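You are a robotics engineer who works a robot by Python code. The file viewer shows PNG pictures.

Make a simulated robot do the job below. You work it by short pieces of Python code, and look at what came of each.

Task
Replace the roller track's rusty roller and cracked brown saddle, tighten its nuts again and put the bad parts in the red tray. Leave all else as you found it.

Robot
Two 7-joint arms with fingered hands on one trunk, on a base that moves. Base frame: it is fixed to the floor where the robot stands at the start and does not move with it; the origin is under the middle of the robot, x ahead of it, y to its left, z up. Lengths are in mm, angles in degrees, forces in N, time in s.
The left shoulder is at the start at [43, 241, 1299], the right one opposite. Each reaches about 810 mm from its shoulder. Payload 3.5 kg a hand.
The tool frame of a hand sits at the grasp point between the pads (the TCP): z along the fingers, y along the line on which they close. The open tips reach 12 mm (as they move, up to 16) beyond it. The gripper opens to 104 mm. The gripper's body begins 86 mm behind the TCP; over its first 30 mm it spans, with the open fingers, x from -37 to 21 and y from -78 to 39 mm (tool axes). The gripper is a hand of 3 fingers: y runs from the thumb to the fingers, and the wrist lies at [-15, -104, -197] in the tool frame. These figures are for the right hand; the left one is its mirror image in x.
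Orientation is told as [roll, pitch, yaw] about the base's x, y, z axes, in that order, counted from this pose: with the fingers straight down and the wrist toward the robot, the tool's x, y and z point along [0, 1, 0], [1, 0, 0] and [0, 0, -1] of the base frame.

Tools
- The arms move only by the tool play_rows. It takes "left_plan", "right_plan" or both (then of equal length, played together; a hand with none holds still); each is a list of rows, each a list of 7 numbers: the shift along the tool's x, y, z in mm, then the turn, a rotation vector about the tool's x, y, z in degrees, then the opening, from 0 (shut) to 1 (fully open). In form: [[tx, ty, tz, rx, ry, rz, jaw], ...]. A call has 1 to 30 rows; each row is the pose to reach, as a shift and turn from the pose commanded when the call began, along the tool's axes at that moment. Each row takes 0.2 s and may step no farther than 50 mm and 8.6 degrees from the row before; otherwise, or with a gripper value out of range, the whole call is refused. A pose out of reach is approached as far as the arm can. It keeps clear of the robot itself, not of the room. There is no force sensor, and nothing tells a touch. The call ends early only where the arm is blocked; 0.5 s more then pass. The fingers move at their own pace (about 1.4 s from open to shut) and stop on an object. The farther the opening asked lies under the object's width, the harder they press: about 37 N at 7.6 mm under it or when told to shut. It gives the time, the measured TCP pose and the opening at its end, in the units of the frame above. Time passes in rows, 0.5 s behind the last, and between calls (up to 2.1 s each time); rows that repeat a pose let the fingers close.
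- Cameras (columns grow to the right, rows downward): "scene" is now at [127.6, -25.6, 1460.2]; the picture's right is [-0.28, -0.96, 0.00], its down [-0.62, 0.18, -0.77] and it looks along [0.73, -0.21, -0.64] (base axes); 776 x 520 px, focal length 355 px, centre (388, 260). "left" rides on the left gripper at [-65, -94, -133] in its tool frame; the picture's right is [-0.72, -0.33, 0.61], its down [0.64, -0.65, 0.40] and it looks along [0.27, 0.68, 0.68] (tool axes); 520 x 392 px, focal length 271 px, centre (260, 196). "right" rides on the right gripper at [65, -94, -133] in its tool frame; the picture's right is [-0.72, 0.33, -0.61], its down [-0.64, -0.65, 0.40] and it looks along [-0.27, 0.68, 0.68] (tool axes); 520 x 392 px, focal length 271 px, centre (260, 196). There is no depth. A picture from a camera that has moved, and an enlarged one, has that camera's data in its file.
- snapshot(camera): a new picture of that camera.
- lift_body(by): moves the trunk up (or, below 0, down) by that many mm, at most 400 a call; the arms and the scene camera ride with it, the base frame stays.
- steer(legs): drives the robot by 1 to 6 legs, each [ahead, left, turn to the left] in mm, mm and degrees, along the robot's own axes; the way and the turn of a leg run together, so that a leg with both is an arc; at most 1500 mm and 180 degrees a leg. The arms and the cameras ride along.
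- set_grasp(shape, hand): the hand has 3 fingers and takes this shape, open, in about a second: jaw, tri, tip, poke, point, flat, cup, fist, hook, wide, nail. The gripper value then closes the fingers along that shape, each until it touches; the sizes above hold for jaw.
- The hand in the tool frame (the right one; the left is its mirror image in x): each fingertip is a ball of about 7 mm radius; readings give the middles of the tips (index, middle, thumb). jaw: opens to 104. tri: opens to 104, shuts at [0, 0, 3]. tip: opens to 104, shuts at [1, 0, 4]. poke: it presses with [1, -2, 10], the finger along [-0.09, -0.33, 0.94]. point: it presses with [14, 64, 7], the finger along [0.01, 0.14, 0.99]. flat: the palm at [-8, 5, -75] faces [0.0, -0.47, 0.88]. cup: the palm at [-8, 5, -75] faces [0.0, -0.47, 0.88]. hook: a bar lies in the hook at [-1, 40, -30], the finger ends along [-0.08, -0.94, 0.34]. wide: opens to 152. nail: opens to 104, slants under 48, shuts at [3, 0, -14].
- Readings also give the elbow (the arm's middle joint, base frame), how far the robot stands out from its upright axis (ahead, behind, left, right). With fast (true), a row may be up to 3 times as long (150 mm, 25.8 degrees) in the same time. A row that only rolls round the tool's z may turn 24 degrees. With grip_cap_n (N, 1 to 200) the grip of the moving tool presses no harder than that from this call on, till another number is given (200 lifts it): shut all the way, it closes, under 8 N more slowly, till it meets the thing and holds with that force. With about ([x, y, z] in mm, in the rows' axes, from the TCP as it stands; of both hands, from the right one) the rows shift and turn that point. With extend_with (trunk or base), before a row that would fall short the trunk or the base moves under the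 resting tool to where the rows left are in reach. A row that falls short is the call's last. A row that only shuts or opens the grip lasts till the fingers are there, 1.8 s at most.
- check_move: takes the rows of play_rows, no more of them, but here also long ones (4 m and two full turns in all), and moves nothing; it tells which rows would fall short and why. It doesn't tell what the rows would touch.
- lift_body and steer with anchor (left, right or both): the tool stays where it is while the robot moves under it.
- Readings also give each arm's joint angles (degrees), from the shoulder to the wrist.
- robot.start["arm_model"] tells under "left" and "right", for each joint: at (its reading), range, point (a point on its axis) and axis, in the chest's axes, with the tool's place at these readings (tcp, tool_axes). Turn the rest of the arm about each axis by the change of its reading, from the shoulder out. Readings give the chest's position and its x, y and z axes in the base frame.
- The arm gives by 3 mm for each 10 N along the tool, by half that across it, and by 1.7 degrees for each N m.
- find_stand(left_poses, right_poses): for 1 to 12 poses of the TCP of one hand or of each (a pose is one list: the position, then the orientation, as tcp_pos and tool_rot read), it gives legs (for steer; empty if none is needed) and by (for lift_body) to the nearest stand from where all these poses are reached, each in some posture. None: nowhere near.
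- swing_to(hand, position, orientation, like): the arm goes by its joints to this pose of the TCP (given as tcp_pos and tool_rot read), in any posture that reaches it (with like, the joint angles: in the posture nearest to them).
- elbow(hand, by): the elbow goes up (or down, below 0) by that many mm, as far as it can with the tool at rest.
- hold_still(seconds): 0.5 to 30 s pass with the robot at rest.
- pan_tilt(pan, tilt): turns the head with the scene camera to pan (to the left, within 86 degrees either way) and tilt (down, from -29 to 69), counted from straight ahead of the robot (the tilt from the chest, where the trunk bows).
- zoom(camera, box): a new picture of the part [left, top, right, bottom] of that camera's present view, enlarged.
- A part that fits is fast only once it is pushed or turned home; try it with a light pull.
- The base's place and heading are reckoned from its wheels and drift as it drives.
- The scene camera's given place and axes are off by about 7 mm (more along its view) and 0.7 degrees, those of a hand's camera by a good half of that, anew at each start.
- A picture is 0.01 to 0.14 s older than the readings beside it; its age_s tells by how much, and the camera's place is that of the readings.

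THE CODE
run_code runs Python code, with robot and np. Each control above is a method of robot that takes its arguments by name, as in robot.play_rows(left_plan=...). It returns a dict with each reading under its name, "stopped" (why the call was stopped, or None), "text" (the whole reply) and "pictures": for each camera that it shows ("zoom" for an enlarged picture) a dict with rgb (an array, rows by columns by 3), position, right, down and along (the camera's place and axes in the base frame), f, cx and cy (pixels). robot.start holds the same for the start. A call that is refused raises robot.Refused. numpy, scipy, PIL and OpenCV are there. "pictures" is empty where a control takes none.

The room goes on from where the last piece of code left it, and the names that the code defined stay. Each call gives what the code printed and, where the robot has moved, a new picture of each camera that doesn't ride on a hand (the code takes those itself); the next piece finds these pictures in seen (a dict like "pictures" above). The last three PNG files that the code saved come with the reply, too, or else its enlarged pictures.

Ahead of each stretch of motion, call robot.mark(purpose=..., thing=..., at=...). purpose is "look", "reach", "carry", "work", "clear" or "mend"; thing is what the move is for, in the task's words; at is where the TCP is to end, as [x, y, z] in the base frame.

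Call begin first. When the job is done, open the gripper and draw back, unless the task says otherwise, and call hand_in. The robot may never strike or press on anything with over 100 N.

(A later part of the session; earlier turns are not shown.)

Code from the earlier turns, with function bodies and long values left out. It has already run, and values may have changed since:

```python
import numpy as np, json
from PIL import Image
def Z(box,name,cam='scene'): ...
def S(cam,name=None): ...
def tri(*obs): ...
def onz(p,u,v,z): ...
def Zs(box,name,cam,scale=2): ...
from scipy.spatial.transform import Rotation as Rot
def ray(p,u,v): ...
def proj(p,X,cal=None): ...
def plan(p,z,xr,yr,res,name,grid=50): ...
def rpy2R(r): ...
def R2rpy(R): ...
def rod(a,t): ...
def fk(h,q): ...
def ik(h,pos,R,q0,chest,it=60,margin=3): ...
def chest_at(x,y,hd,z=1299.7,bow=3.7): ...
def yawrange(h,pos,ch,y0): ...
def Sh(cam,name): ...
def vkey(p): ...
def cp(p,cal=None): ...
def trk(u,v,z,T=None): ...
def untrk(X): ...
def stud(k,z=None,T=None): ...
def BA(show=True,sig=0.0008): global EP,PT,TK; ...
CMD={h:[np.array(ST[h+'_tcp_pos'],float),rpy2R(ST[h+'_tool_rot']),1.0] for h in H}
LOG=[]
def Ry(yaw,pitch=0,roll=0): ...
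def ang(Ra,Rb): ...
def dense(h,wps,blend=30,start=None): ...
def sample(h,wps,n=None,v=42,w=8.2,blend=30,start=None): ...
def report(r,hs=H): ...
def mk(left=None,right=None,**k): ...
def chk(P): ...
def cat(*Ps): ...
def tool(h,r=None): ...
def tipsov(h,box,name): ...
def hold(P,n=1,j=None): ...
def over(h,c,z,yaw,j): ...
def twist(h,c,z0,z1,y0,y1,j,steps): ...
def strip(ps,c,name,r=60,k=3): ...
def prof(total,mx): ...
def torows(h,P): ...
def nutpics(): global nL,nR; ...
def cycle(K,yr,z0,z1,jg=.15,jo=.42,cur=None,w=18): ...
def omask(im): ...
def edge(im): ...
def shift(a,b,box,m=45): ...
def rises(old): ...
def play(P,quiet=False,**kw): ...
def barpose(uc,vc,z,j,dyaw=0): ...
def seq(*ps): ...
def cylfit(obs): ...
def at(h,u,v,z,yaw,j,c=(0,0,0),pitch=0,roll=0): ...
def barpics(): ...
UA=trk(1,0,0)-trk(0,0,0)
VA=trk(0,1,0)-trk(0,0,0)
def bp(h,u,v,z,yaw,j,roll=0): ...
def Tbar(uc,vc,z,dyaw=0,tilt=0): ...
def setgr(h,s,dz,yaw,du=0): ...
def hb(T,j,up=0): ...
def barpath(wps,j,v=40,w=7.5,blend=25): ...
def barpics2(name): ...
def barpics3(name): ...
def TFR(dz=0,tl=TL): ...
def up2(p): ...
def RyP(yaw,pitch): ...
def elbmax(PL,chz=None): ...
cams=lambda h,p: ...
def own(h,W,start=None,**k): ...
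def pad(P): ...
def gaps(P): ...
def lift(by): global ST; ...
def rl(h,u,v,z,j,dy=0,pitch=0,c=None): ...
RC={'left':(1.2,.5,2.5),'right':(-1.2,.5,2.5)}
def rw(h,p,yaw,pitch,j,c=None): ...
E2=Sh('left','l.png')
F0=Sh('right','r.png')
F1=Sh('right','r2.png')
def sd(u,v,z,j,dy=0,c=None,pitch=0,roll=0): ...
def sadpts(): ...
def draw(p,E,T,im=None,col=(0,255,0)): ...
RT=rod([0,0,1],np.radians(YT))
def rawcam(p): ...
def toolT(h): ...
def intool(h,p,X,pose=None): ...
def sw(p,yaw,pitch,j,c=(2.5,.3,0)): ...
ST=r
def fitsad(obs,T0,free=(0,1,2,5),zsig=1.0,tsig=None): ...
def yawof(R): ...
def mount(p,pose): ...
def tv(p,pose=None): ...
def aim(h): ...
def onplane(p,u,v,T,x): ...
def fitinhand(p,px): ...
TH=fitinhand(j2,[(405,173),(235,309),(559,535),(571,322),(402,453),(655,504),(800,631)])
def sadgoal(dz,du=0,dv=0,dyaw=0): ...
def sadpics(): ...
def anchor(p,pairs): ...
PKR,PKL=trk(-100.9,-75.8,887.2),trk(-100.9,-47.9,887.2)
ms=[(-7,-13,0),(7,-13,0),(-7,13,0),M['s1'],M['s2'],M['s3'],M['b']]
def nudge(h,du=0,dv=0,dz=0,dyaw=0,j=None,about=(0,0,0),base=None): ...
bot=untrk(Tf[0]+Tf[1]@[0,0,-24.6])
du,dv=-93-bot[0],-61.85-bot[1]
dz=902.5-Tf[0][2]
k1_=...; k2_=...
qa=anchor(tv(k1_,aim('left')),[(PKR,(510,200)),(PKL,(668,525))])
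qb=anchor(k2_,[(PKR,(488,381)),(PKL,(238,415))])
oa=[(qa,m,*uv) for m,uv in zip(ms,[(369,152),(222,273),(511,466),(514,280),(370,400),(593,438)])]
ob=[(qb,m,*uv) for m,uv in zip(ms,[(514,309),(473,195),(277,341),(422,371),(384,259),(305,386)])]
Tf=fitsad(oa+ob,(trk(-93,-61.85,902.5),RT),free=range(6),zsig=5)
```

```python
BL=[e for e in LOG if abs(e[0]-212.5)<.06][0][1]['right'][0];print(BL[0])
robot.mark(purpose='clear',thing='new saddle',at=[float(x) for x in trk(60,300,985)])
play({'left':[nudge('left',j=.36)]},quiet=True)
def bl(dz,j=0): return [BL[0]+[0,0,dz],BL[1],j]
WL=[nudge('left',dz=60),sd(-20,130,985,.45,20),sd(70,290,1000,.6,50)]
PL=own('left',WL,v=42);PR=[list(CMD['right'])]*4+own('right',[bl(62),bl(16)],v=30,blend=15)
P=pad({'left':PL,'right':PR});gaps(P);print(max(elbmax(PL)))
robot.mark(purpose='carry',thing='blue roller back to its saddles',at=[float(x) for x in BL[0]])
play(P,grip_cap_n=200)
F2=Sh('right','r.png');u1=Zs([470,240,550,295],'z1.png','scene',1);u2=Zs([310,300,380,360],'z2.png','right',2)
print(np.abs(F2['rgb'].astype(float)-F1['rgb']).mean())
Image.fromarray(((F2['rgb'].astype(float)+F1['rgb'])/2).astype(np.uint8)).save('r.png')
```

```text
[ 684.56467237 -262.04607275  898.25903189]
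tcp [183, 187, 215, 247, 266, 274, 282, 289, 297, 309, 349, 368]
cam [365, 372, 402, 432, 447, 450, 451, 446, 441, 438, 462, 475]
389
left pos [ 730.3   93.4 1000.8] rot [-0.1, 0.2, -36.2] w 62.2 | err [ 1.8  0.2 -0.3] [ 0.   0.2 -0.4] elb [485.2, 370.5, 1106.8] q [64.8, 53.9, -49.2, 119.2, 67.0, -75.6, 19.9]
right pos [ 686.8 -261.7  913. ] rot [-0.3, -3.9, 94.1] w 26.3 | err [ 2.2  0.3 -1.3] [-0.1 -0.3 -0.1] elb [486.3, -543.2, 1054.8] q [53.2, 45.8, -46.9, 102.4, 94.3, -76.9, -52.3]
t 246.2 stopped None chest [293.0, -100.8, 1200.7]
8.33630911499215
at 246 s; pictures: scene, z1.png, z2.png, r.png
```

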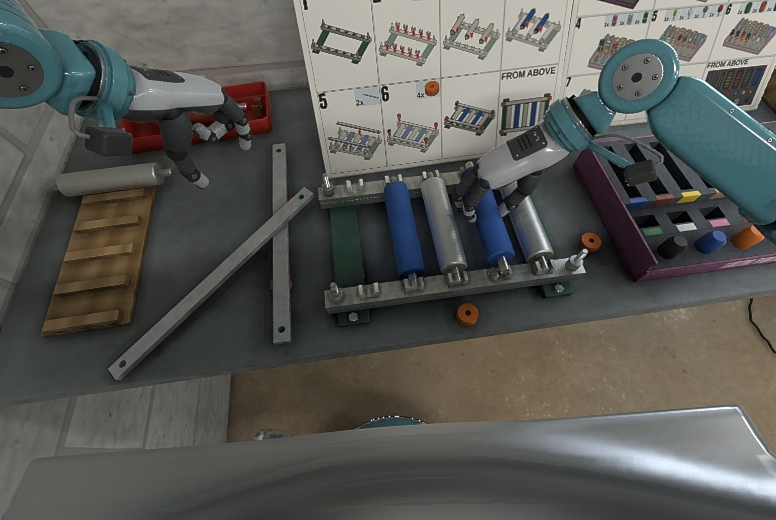

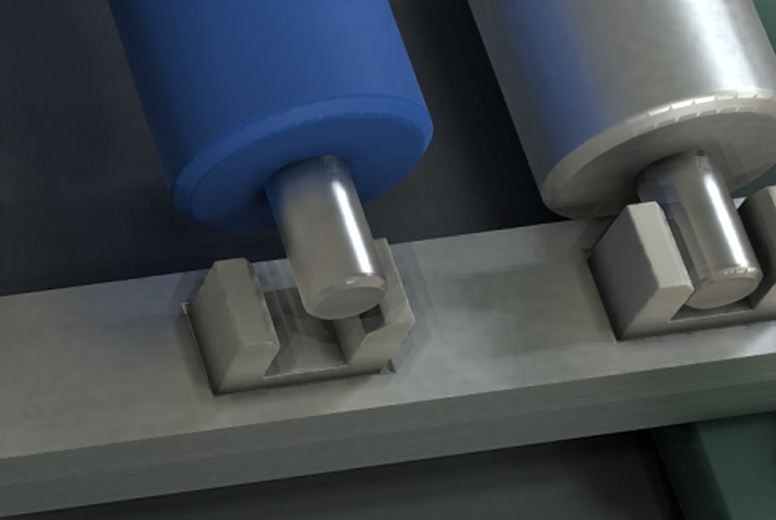

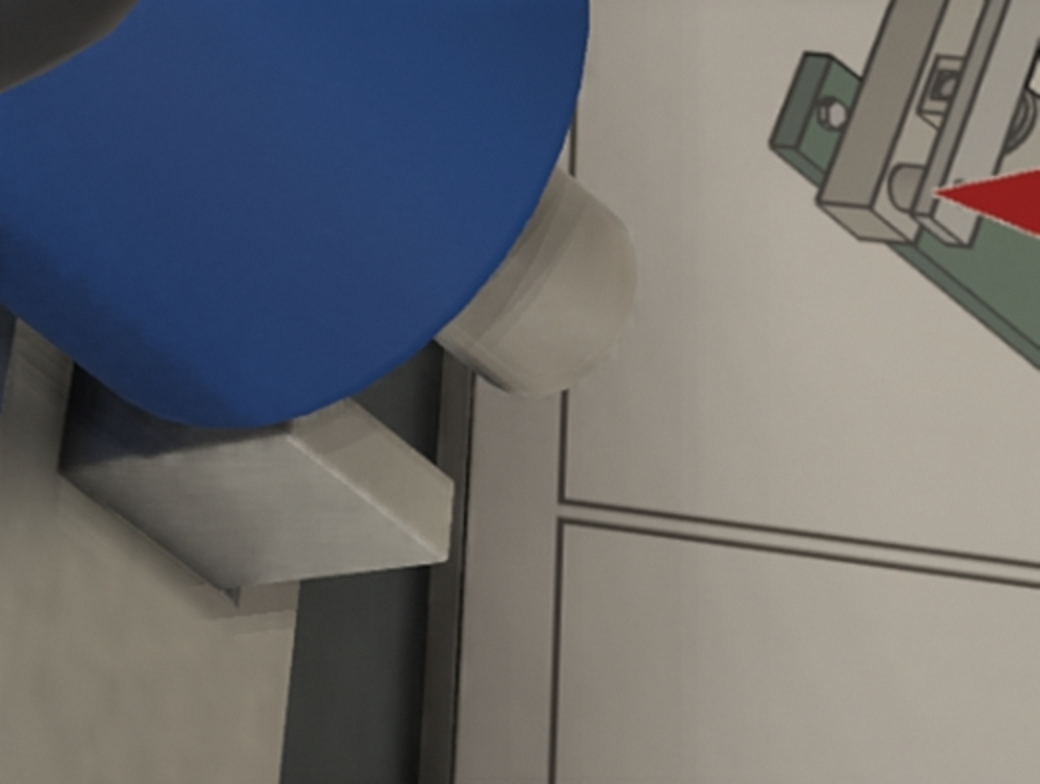

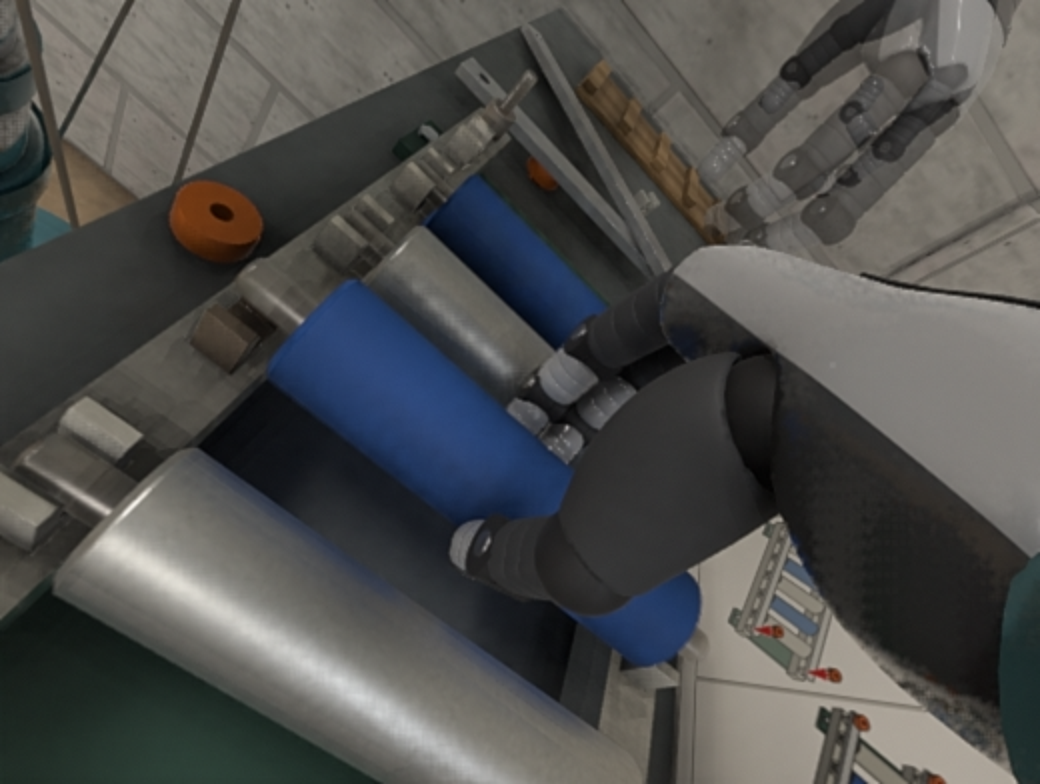

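```python
PL=own('left',[rw('left',[860,205,930],-8,0,.7)],v=32);print(elbmax(PL))
P=pad({'left':PL,'right':[bl(d) for d in(12,7,3,.5,-.5)]});play(P)
F3=Sh('right','r.png');Image.fromarray(((F3['rgb'].astype(float)+F0['rgb'])/2).astype(np.uint8)).save('r.png')
u1=Zs([470,240,550,295],'z1.png','scene',1)
```

```text
[389, 388, 385, 381, 375, 368, 364]
left pos [859.3 204.3 934.1] rot [0.3, -0.2, -8.2] w 72.1 | err [0.6 1.2 0.5] [ 0.3 -0.2 -0.2] elb [505.0, 347.7, 1088.0] q [64.3, 47.4, -51.5, 87.1, 52.8, -66.4, 23.4]
right pos [ 687.7 -261.   897.1] rot [-0.5, -4.0, 94.0] w 26.4 | err [ 3.1  1.  -0.7] [ 0.  -0.5 -0.3] elb [483.4, -538.7, 1049.5] q [51.7, 45.5, -47.4, 101.2, 93.5, -75.7, -54.1]
t 248.1 stopped None chest [292.6, -100.6, 1200.6]
at 248 s; pictures: scene, r.png, z1.png
```

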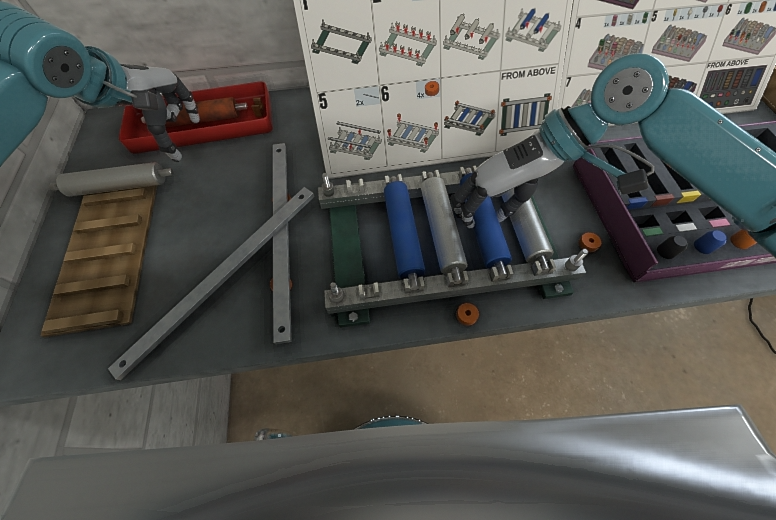

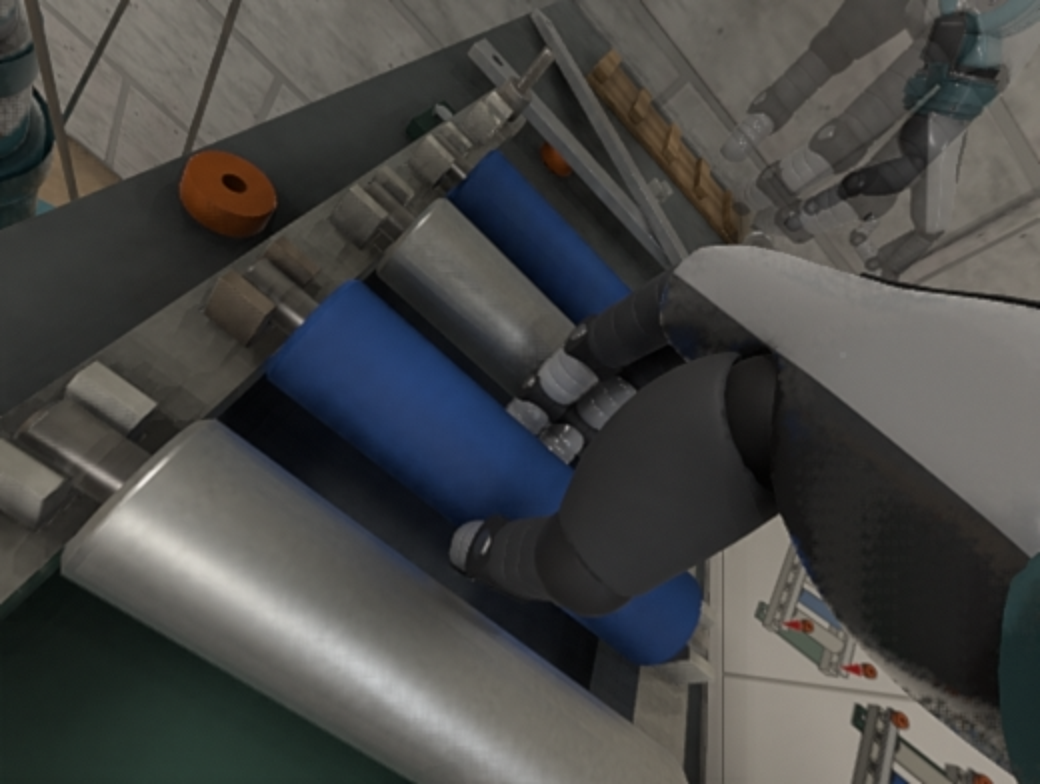

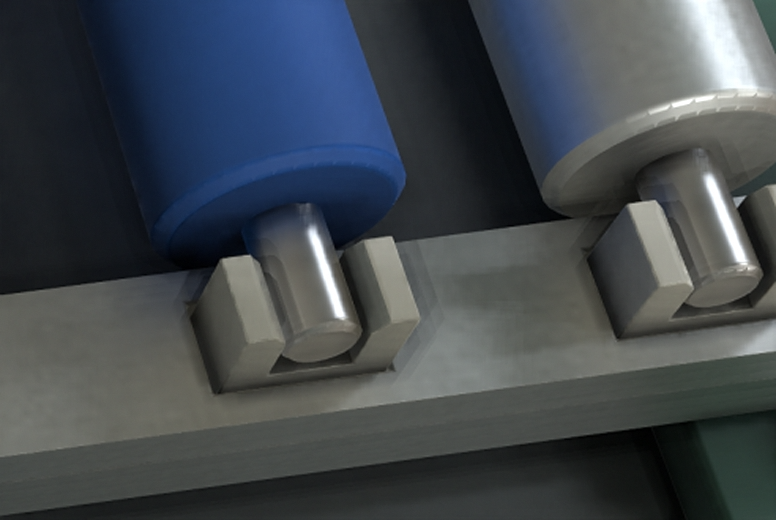

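```python
robot.mark(purpose='clear',thing='blue roller',at=[float(x) for x in BL[0]+[0,0,125]])
play({'right':[bl(-.5,.41),bl(6,.41),bl(25,.41)]},quiet=True)
lift(100)
robot.mark(purpose='reach',thing='spare roller',at=[828,349,880])
r=robot.set_grasp(shape='jaw',hand='left');ST=r;CMD['left'][2]=1.0
NRc=np.array([828.2,349.1,877.1]);NRyaw=5.1
WL=[rw('left',[850,290,965],0,0,.6),rw('left',NRc+[0,0,50],NRyaw,-3,.47),rw('left',NRc+[0,0,32],NRyaw,-3,.47)]
P={'left':own('left',WL,v=36)};print(elbmax(P['left']));chk(P)
```

```text
left moved [ 0.5 -0.7 98. ]
right moved [ 0.4  1.1 99.1]
left pos [ 859.6  203.4 1032.1] rot [0.3, -0.1, -8.2] w 72.2 | err [ 0.9  0.3 -1.5] [ 0.3 -0.1 -0.2] elb [498.2, 311.2, 1160.6] q [55.2, 37.4, -36.3, 79.2, 45.2, -71.8, 13.1]
right pos [ 685.9 -261.2 1022.2] rot [-0.2, -3.9, 94.1] w 43.7 | err [ 1.3  0.8 -1.1] [-0.1 -0.2 -0.1] elb [476.1, -518.2, 1138.8] q [48.3, 39.1, -39.5, 96.3, 90.4, -84.5, -54.1]
t 251.8 stopped None chest [269.3, -100.4, 1299.4]
[[0.9979, 0.0007, -0.0653], [-0.0007, 1.0, 0.0], [0.0653, 0.0, 0.9979]]
[352, 358, 362, 366, 369, 369, 365]
7 rows: every row is in reach
left fingertips at the last pose, as now bent (base frame): [[882.0, 347.0, 906.0], [884.0, 364.0, 906.0], [768.0, 342.0, 914.0]]
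at 253 s; pictures: scene
```

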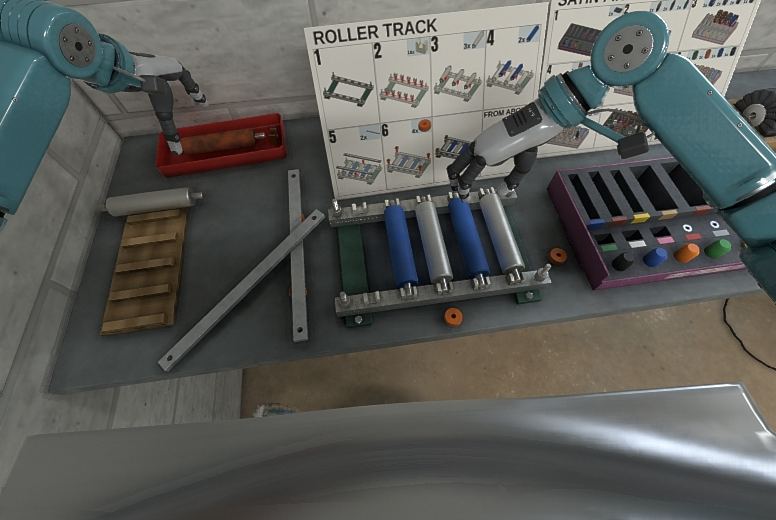

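```python
WL=[rw('left',[850,290,965],0,0,.6),rw('left',NRc+[0,0,50],NRyaw,0,.47),rw('left',NRc+[0,0,32],NRyaw,0,.47)]
P={'left':own('left',WL,v=36)};print(elbmax(P['left']));assert max(elbmax(P['left']))<385
play(P);print(ST['stands out'])
N0=tv(Sh('left','l.png'),aim('left'))
def rollpts(L=77.5,R=18.5,La=99.5,Ra=5.9):
    E=[];a=np.linspace(0,2*np.pi,25)
    for x,r in((-L,R),(L,R),(-La,Ra),(La,Ra)):
        c=np.stack([np.full(25,x),r*np.cos(a),r*np.sin(a)],1);E+=list(zip(c[:-1],c[1:]))
    return np.array(E)
im=draw(N0,rollpts(),(NRc,rod([0,0,1],np.radians(NRyaw+90))));Image.fromarray(im).save('l.png')
e=tv(E2,None);Image.fromarray(draw(e,rollpts(),(np.array(RC['left']),np.eye(3)))).save('l2.png')
```

```text
[352, 358, 362, 367, 372, 375, 372]
left pos [827.9 348.7 912.9] rot [0.0, 0.0, 4.9] w 45.4 | err [0.7 1.6 0.2] [ 0.   0.  -0.2] elb [445.8, 340.5, 1131.1] q [40.8, 44.5, -30.5, 65.4, 46.7, -52.2, 8.8]
t 256.9 stopped None chest [267.6, -100.8, 1299.4]
[647.0, 240.0, 522.0, 494.0]
at 257 s; pictures: scene, l.png, l2.png
```

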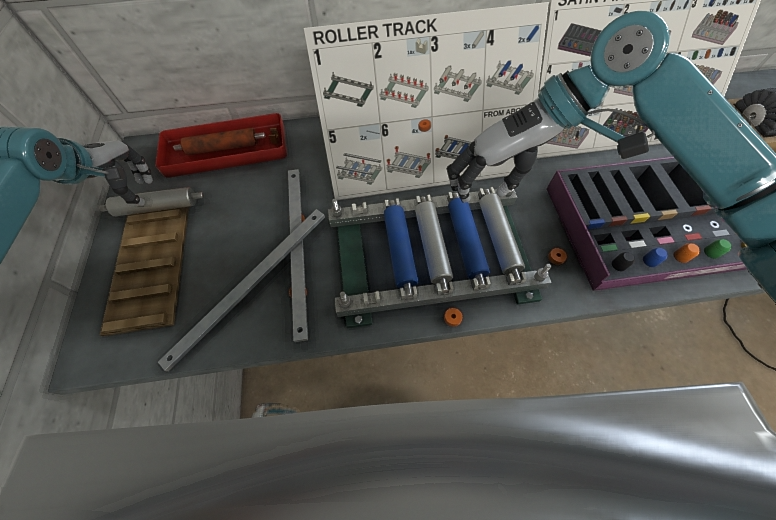

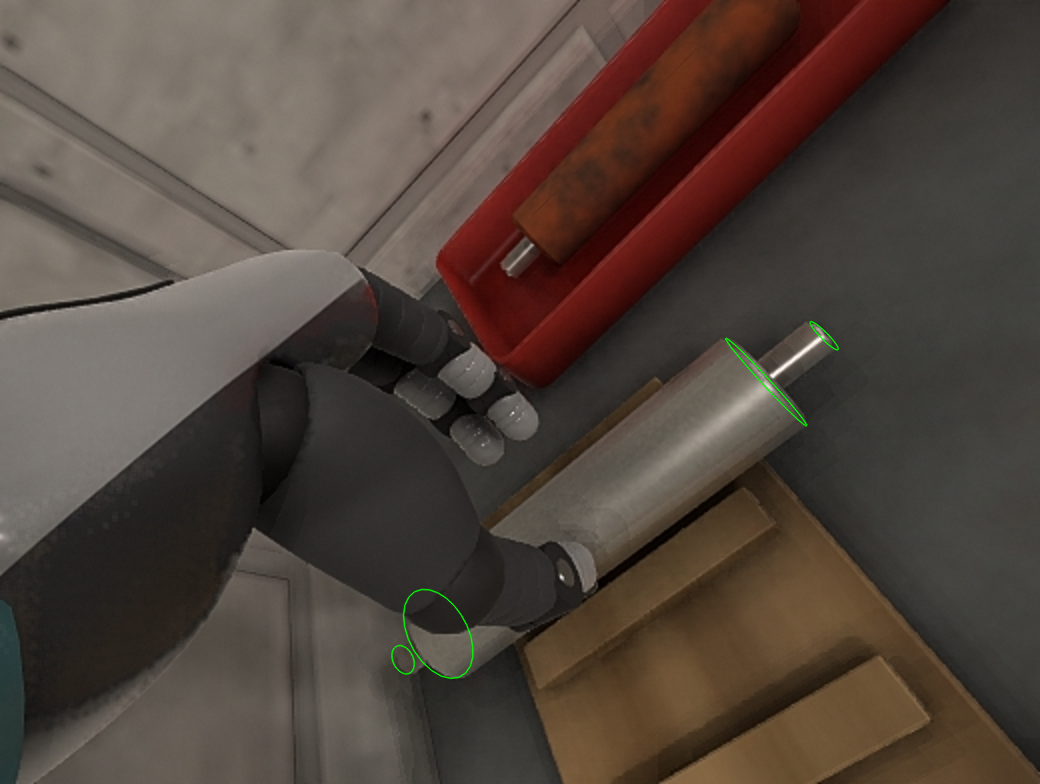

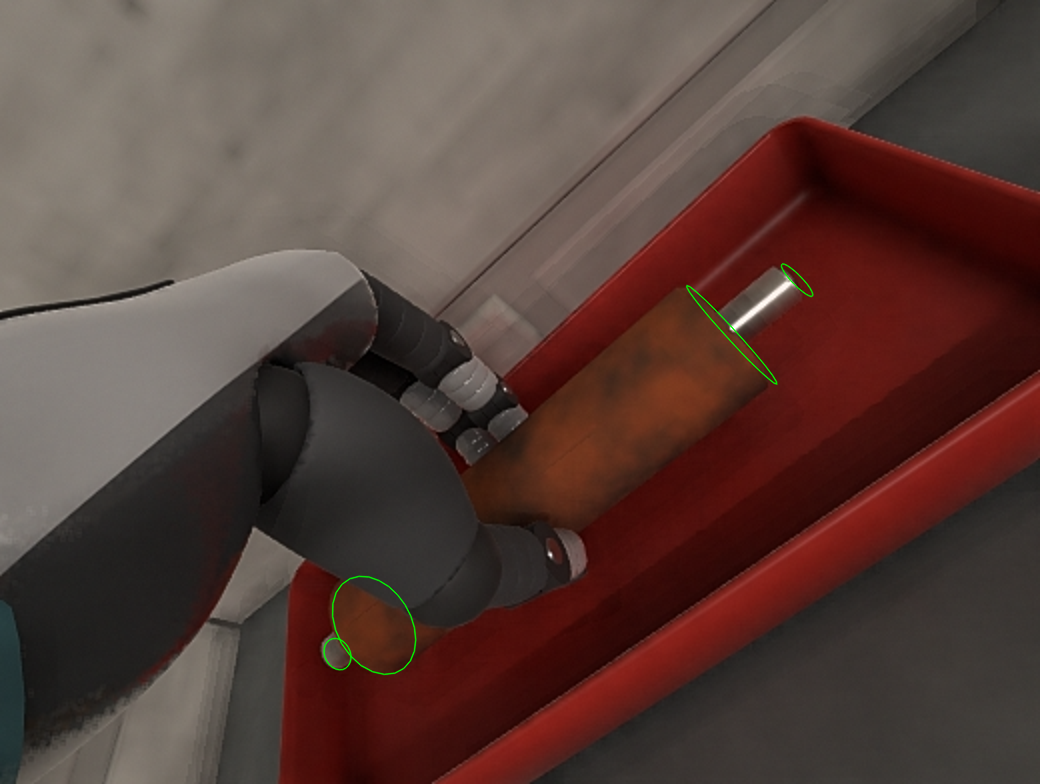

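```python
cN=(1.8,.5,2.5)
play({'left':[rw('left',NRc+[0,0,d],NRyaw,0,.44,cN) for d in(20,8,2,.3)]+[rw('left',NRc+[0,0,.3],NRyaw,0,0,cN)]},grip_cap_n=200);print(ST['left_fingertips'])
N1=Sh('left','l.png')
robot.mark(purpose='carry',thing='spare roller to the track',at=[float(x) for x in trk(0,124,897)])
play({'left':[rw('left',NRc+[0,0,d],NRyaw,0,0,cN) for d in(2,8,17,28)]});print(ST['left_fingertips'])
N2=Sh('left','l.png');Image.fromarray(((N2['rgb'].astype(float)+E2['rgb'])/2).astype(np.uint8)).save('l2.png')
RS=[e for e in LOG if abs(e[0]-200.5)<.06][0][1]['left'][0]
def rs(dz,j=0): return [RS[0]+[0,0,dz],RS[1],j]
WL=[rw('left',NRc+[0,-25,55],NRyaw,0,0,cN),rl('left',120,390,955,0,68,-2),rl('left',50,200,965,0,20,6),rs(62),rs(17)]
P={'left':own('left',WL,v=34,w=7)};print(elbmax(P['left']));chk(P)
```

```text
left pos [827.7 346.8 881.3] rot [0.0, 0.1, 4.9] w 31.9 | err [0.4 0.3 0.3] [-0.   0.1 -0.2] elb [446.9, 330.2, 1125.4] q [40.3, 41.6, -31.1, 59.5, 46.5, -47.5, 6.2]
t 259.1 stopped None chest [267.6, -100.9, 1299.3]
[[-5.3, 22.3, 3.2], [10.8, 21.9, 3.2], [0.0, -23.5, 3.4]]
left pos [826.9 348.2 907.1] rot [0.0, 0.0, 4.9] w 25.5 | err [-0.4  1.7 -1.6] [ 0.   0.  -0.2] elb [441.3, 339.8, 1132.5] q [40.6, 44.0, -30.2, 64.8, 46.4, -51.8, 8.5]
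t 260.5 stopped None chest [268.1, -100.6, 1299.3]
[[-8.4, 21.1, 3.7], [11.2, 22.3, 4.5], [0.0, -23.5, 3.4]]
[374, 379, 383, 385, 385, 383, 380, 375, 369, 361, 352, 340, 328, 315, 299, 286, 283]
17 rows: every row is in reach
left fingertips at the last pose, as now bent (base frame): [[665.0, -96.0, 914.0], [684.0, -95.0, 914.0], [670.0, -51.0, 907.0]]
at 261 s; pictures: scene, l.png, l2.png
```

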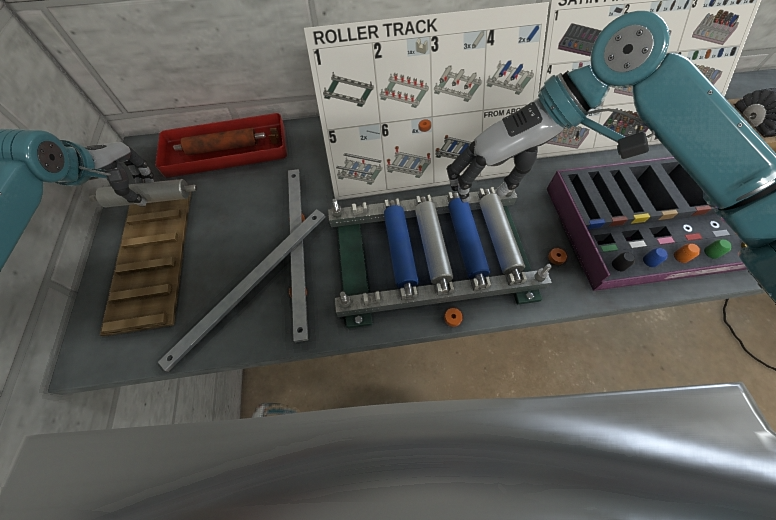

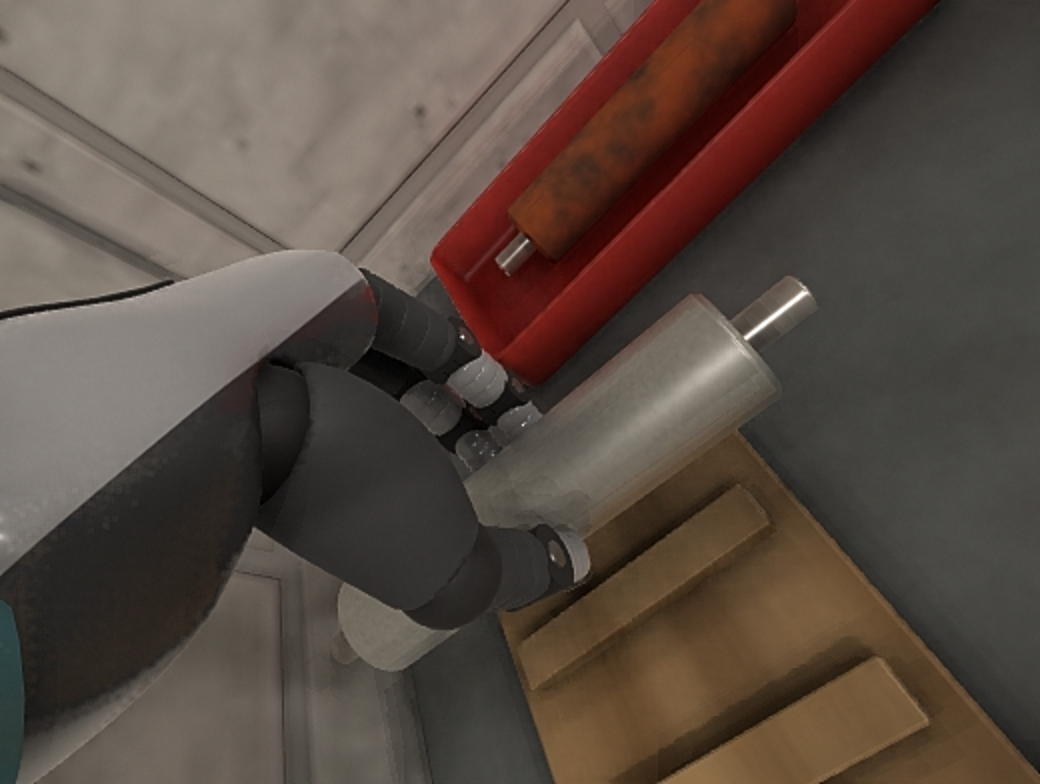

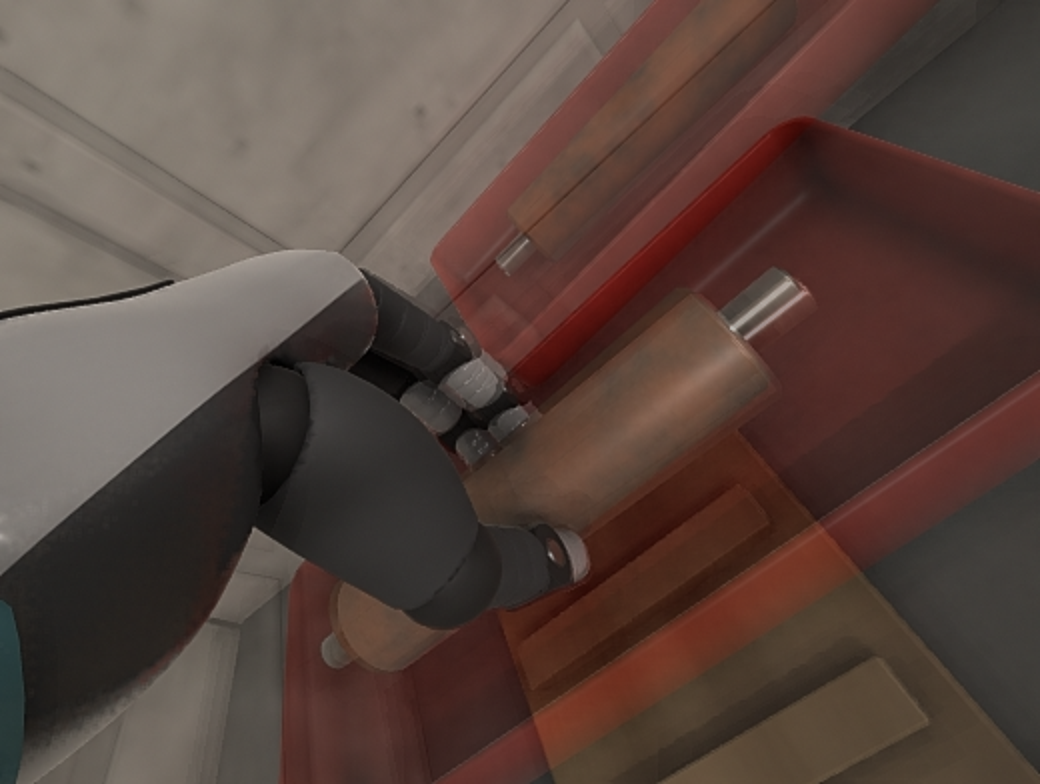

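```python
WL=[rw('left',NRc+[8,-45,45],NRyaw,-4,0,cN),rl('left',140,360,945,0,72,-5),rl('left',55,190,965,0,22,4),rs(62),rs(18)]
P={'left':own('left',WL,v=34,w=7)};print(elbmax(P['left']));assert max(elbmax(P['left']))<380
# lowest and farthest points of the roller along the way
for p,R,_ in P['left'][4::2]:
    print([untrk(p+R@np.array([x,0,3.])).round().tolist() for x in(-100,100)])
play(P)
N3=Sh('left','l.png');v1=Zs([345,270,405,315],'z1.png','scene',1);N4=Sh('right','r.png')
```

```text
[366, 360, 360, 360, 358, 356, 355, 353, 351, 346, 341, 334, 325, 317, 309, 298, 287, 283]
[[128.0, 293.0, 940.0], [174.0, 488.0, 940.0]]
[[82.0, 243.0, 950.0], [169.0, 423.0, 948.0]]
[[39.0, 209.0, 956.0], [166.0, 364.0, 952.0]]
[[-1.0, 180.0, 961.0], [159.0, 301.0, 958.0]]
[[-37.0, 155.0, 964.0], [146.0, 234.0, 964.0]]
[[-76.0, 136.0, 962.0], [122.0, 171.0, 960.0]]
[[-102.0, 124.0, 928.0], [98.0, 124.0, 928.0]]
left pos [671.  -74.8 915.4] rot [-0.2, -10.0, -85.7] w 24.6 | err [-0.  -0.2 -0.8] [-0.   0.2  0. ] elb [468.6, 251.1, 1078.8] q [39.4, 25.4, -50.8, 91.2, 75.3, -61.5, -46.9]
t 264.6 stopped None chest [267.8, -100.8, 1299.5]
at 265 s; pictures: scene, l.png, z1.png, r.png
```

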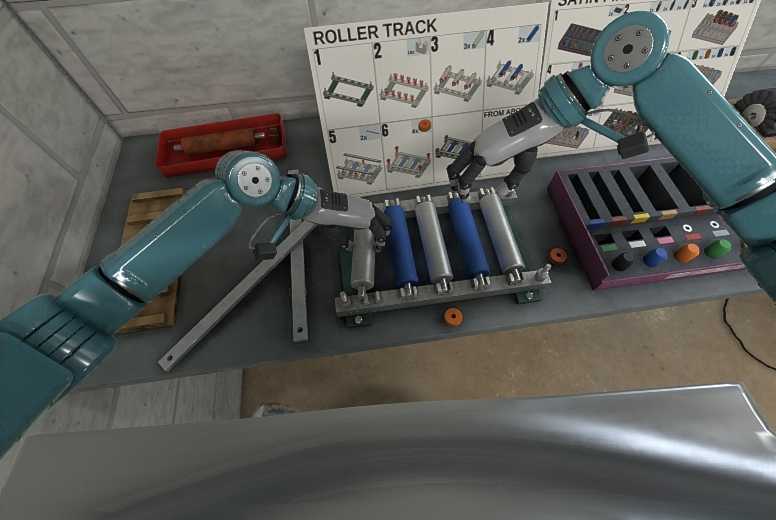

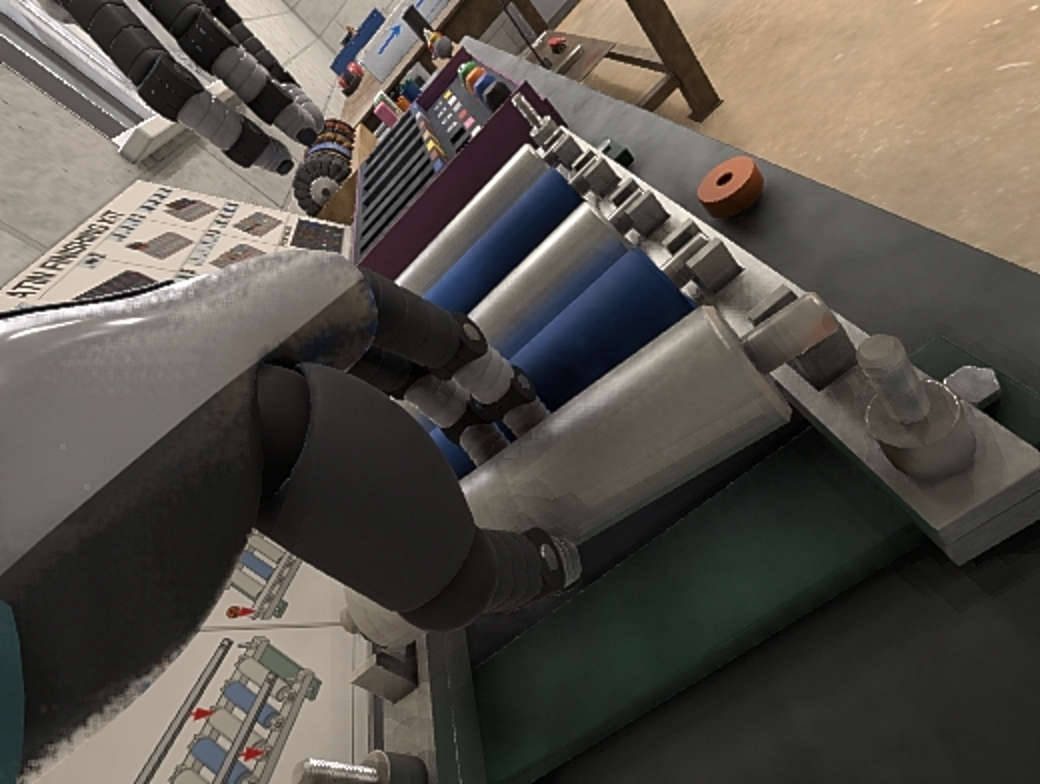

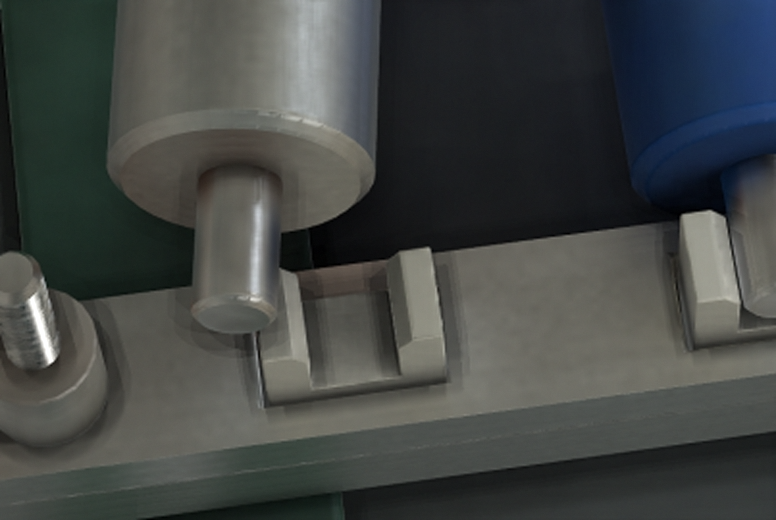

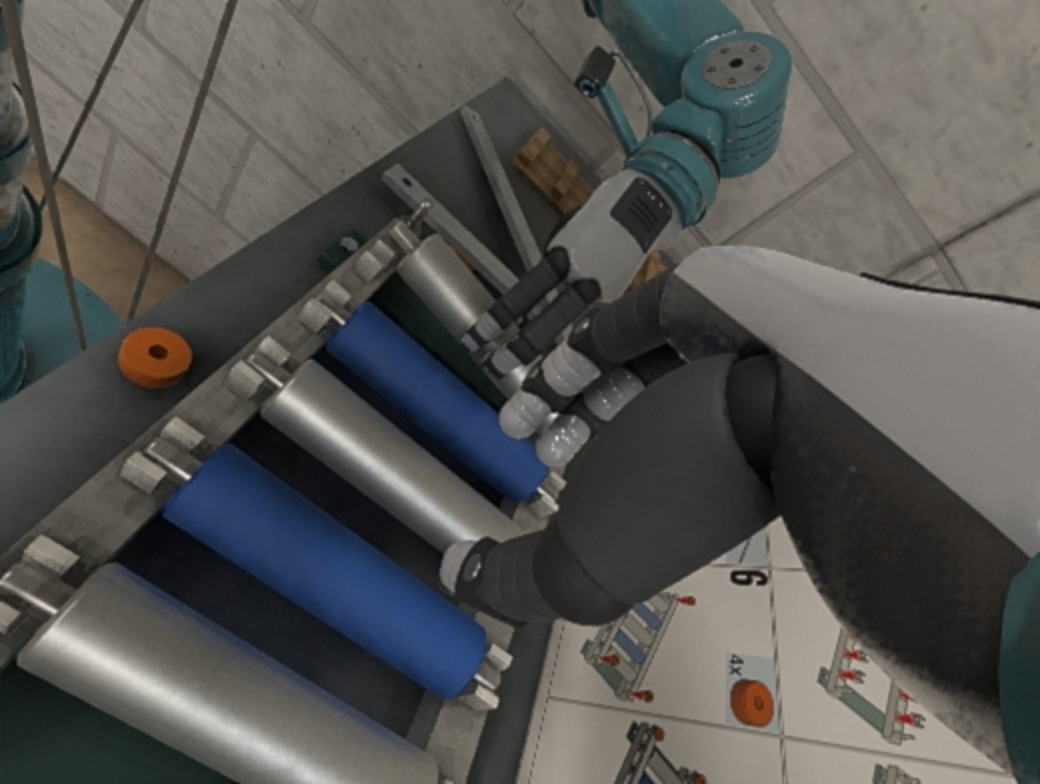

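```python
import inspect
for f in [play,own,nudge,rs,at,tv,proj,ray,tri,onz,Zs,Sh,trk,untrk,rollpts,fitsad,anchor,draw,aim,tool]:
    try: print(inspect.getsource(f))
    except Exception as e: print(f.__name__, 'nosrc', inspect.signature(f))
print(CMD['left'], RS)
print({k:ST[k] for k in ST if k not in('pictures','text')})
N5=Sh('left','a.png'); N6=Sh('right','b.png'); v2=Zs([325,215,425,315],'c.png')
```

```text
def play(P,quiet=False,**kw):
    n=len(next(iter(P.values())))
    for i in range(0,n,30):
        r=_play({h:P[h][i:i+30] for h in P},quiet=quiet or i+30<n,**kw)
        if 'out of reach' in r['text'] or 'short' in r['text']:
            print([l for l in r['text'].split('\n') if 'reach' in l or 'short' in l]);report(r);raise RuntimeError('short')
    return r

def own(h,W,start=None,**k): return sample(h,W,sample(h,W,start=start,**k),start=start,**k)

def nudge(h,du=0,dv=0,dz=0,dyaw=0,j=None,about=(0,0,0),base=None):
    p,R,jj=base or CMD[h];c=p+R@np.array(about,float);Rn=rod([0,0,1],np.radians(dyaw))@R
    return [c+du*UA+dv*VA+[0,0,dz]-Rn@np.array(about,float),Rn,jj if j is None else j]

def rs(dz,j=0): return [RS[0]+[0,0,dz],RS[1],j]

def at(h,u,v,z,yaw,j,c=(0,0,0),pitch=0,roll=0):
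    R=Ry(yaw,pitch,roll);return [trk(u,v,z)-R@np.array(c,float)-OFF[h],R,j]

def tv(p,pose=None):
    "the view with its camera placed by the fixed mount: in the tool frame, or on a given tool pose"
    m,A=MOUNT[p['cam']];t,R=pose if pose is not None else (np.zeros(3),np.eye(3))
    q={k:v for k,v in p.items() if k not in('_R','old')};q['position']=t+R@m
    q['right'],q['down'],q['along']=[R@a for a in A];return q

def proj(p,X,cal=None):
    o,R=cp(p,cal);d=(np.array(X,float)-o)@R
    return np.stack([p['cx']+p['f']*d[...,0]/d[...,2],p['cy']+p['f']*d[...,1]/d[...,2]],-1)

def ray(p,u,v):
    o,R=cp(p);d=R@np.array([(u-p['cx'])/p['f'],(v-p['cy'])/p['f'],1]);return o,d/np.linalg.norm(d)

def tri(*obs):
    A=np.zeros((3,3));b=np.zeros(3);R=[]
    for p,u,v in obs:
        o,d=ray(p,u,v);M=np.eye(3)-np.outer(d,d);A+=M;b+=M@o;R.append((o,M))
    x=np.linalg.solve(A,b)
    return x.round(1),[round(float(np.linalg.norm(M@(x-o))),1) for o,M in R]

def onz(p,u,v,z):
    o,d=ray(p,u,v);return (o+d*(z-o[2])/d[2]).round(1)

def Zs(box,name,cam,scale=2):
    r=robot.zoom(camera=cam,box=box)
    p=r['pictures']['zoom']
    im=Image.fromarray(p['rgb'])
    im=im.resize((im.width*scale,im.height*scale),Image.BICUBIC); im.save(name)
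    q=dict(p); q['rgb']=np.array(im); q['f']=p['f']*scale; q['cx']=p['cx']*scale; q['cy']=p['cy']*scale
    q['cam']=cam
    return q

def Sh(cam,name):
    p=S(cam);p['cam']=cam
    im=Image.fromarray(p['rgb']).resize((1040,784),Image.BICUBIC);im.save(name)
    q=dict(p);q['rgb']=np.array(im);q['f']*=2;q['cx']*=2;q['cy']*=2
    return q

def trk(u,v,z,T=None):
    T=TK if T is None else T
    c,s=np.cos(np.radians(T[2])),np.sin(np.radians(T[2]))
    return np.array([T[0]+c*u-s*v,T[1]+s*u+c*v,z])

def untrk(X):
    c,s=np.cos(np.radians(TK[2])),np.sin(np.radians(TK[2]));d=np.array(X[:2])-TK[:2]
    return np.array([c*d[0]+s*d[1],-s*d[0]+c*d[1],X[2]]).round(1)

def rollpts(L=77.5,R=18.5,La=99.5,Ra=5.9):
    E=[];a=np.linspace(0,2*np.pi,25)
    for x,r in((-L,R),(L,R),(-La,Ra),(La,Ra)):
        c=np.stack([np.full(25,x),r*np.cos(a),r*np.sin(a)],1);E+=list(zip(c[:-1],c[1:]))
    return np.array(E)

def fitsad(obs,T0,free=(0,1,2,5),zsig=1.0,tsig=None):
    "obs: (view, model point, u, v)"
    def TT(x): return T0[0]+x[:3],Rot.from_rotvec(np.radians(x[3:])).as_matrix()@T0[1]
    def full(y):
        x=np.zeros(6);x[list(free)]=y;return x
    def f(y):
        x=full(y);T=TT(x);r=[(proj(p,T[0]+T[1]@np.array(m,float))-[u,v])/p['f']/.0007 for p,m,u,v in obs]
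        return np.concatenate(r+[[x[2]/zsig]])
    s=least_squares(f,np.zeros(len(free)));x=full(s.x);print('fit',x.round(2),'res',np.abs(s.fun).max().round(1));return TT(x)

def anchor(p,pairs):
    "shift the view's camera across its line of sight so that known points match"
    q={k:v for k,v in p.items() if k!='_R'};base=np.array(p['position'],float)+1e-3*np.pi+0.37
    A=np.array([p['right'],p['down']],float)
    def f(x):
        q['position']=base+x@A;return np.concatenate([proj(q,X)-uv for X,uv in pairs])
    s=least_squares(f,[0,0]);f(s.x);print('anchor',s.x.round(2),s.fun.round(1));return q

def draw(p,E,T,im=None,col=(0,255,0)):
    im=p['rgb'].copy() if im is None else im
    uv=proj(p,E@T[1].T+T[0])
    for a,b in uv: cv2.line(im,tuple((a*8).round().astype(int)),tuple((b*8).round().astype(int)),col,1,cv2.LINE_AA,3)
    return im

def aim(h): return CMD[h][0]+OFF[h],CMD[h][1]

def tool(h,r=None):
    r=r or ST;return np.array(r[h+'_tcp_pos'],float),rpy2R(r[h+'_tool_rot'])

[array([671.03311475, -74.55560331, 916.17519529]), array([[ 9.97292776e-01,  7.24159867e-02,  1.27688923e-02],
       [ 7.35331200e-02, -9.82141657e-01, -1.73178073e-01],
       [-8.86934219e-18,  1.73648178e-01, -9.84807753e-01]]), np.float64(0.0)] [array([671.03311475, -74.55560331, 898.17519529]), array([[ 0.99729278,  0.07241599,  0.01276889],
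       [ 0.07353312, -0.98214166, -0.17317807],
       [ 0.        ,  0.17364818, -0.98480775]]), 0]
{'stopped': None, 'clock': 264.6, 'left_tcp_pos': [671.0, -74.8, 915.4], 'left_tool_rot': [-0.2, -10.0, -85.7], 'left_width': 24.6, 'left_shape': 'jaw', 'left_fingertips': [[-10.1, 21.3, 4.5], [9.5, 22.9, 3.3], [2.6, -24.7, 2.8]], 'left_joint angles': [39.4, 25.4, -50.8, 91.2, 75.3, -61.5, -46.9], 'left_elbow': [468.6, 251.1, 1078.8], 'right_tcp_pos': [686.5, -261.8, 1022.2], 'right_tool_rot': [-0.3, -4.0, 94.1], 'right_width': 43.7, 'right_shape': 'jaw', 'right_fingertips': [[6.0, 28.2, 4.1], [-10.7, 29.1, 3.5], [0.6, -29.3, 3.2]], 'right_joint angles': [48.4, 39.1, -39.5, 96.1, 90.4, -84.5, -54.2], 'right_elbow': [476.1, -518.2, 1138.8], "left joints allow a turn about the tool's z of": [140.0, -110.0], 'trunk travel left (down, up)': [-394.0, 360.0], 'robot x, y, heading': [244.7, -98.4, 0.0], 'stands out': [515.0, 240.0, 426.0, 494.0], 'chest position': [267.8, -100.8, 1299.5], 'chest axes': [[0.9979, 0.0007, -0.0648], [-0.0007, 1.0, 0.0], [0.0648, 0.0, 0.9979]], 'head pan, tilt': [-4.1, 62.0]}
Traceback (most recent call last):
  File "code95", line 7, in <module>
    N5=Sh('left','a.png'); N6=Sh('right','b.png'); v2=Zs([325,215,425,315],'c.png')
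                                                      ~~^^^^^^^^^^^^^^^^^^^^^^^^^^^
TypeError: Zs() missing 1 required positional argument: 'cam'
at 265 s; pictures: a.png, b.png
```

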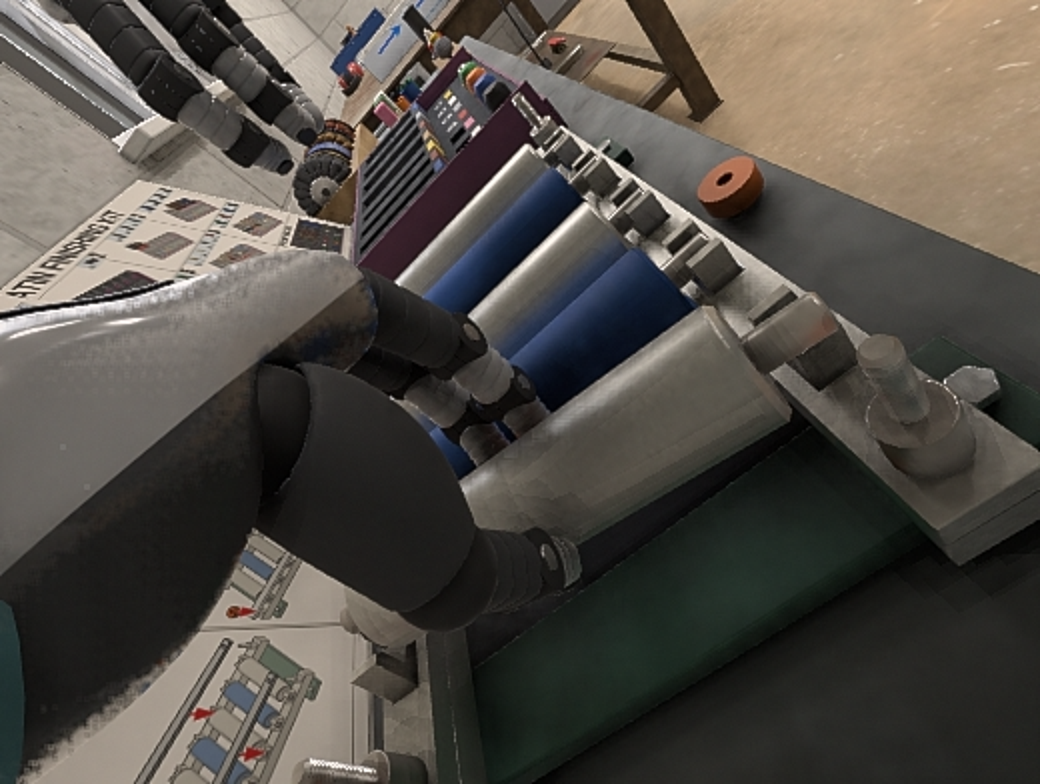

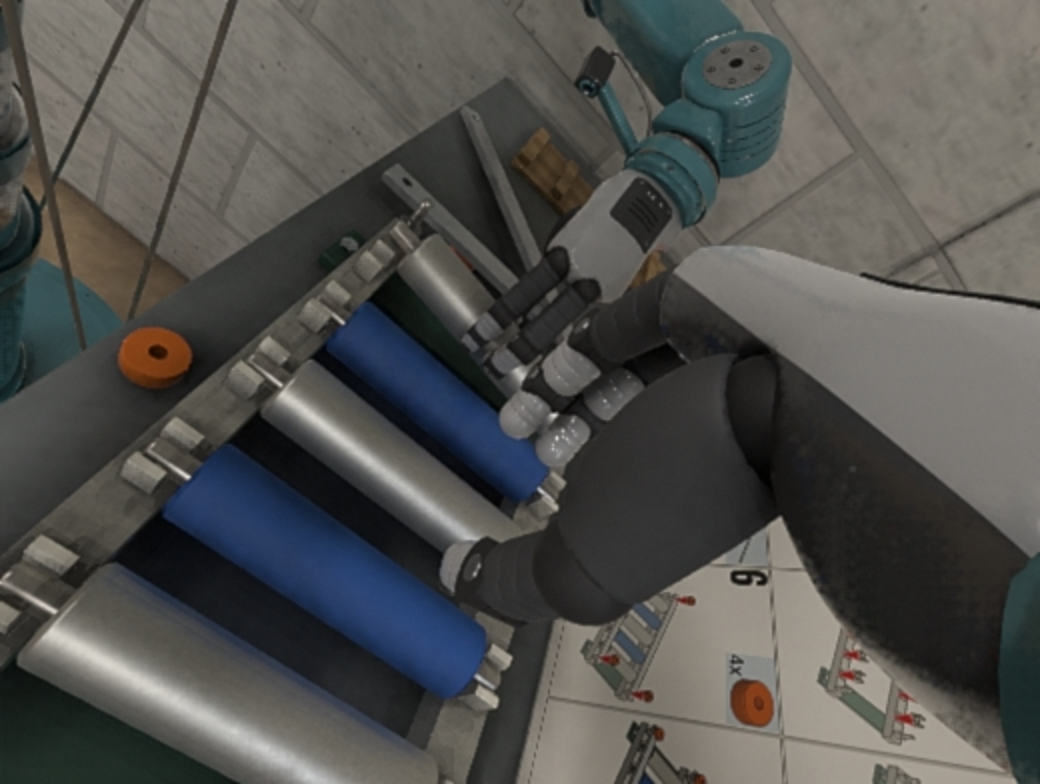

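```python
N5=Sh('left','x.png'); N6=Sh('right','x.png')
zA=Zs([340,125,440,225],'a.png','left',2); zB=Zs([150,275,240,365],'b.png','left',2); v2=Zs([320,190,440,310],'c.png','scene',2)
print(zA['rgb'].shape,zB['rgb'].shape,v2['rgb'].shape)
```

```text
(784, 1040, 3) (784, 1040, 3) (1040, 1552, 3)
at 265 s; pictures: a.png, b.png, c.png
```

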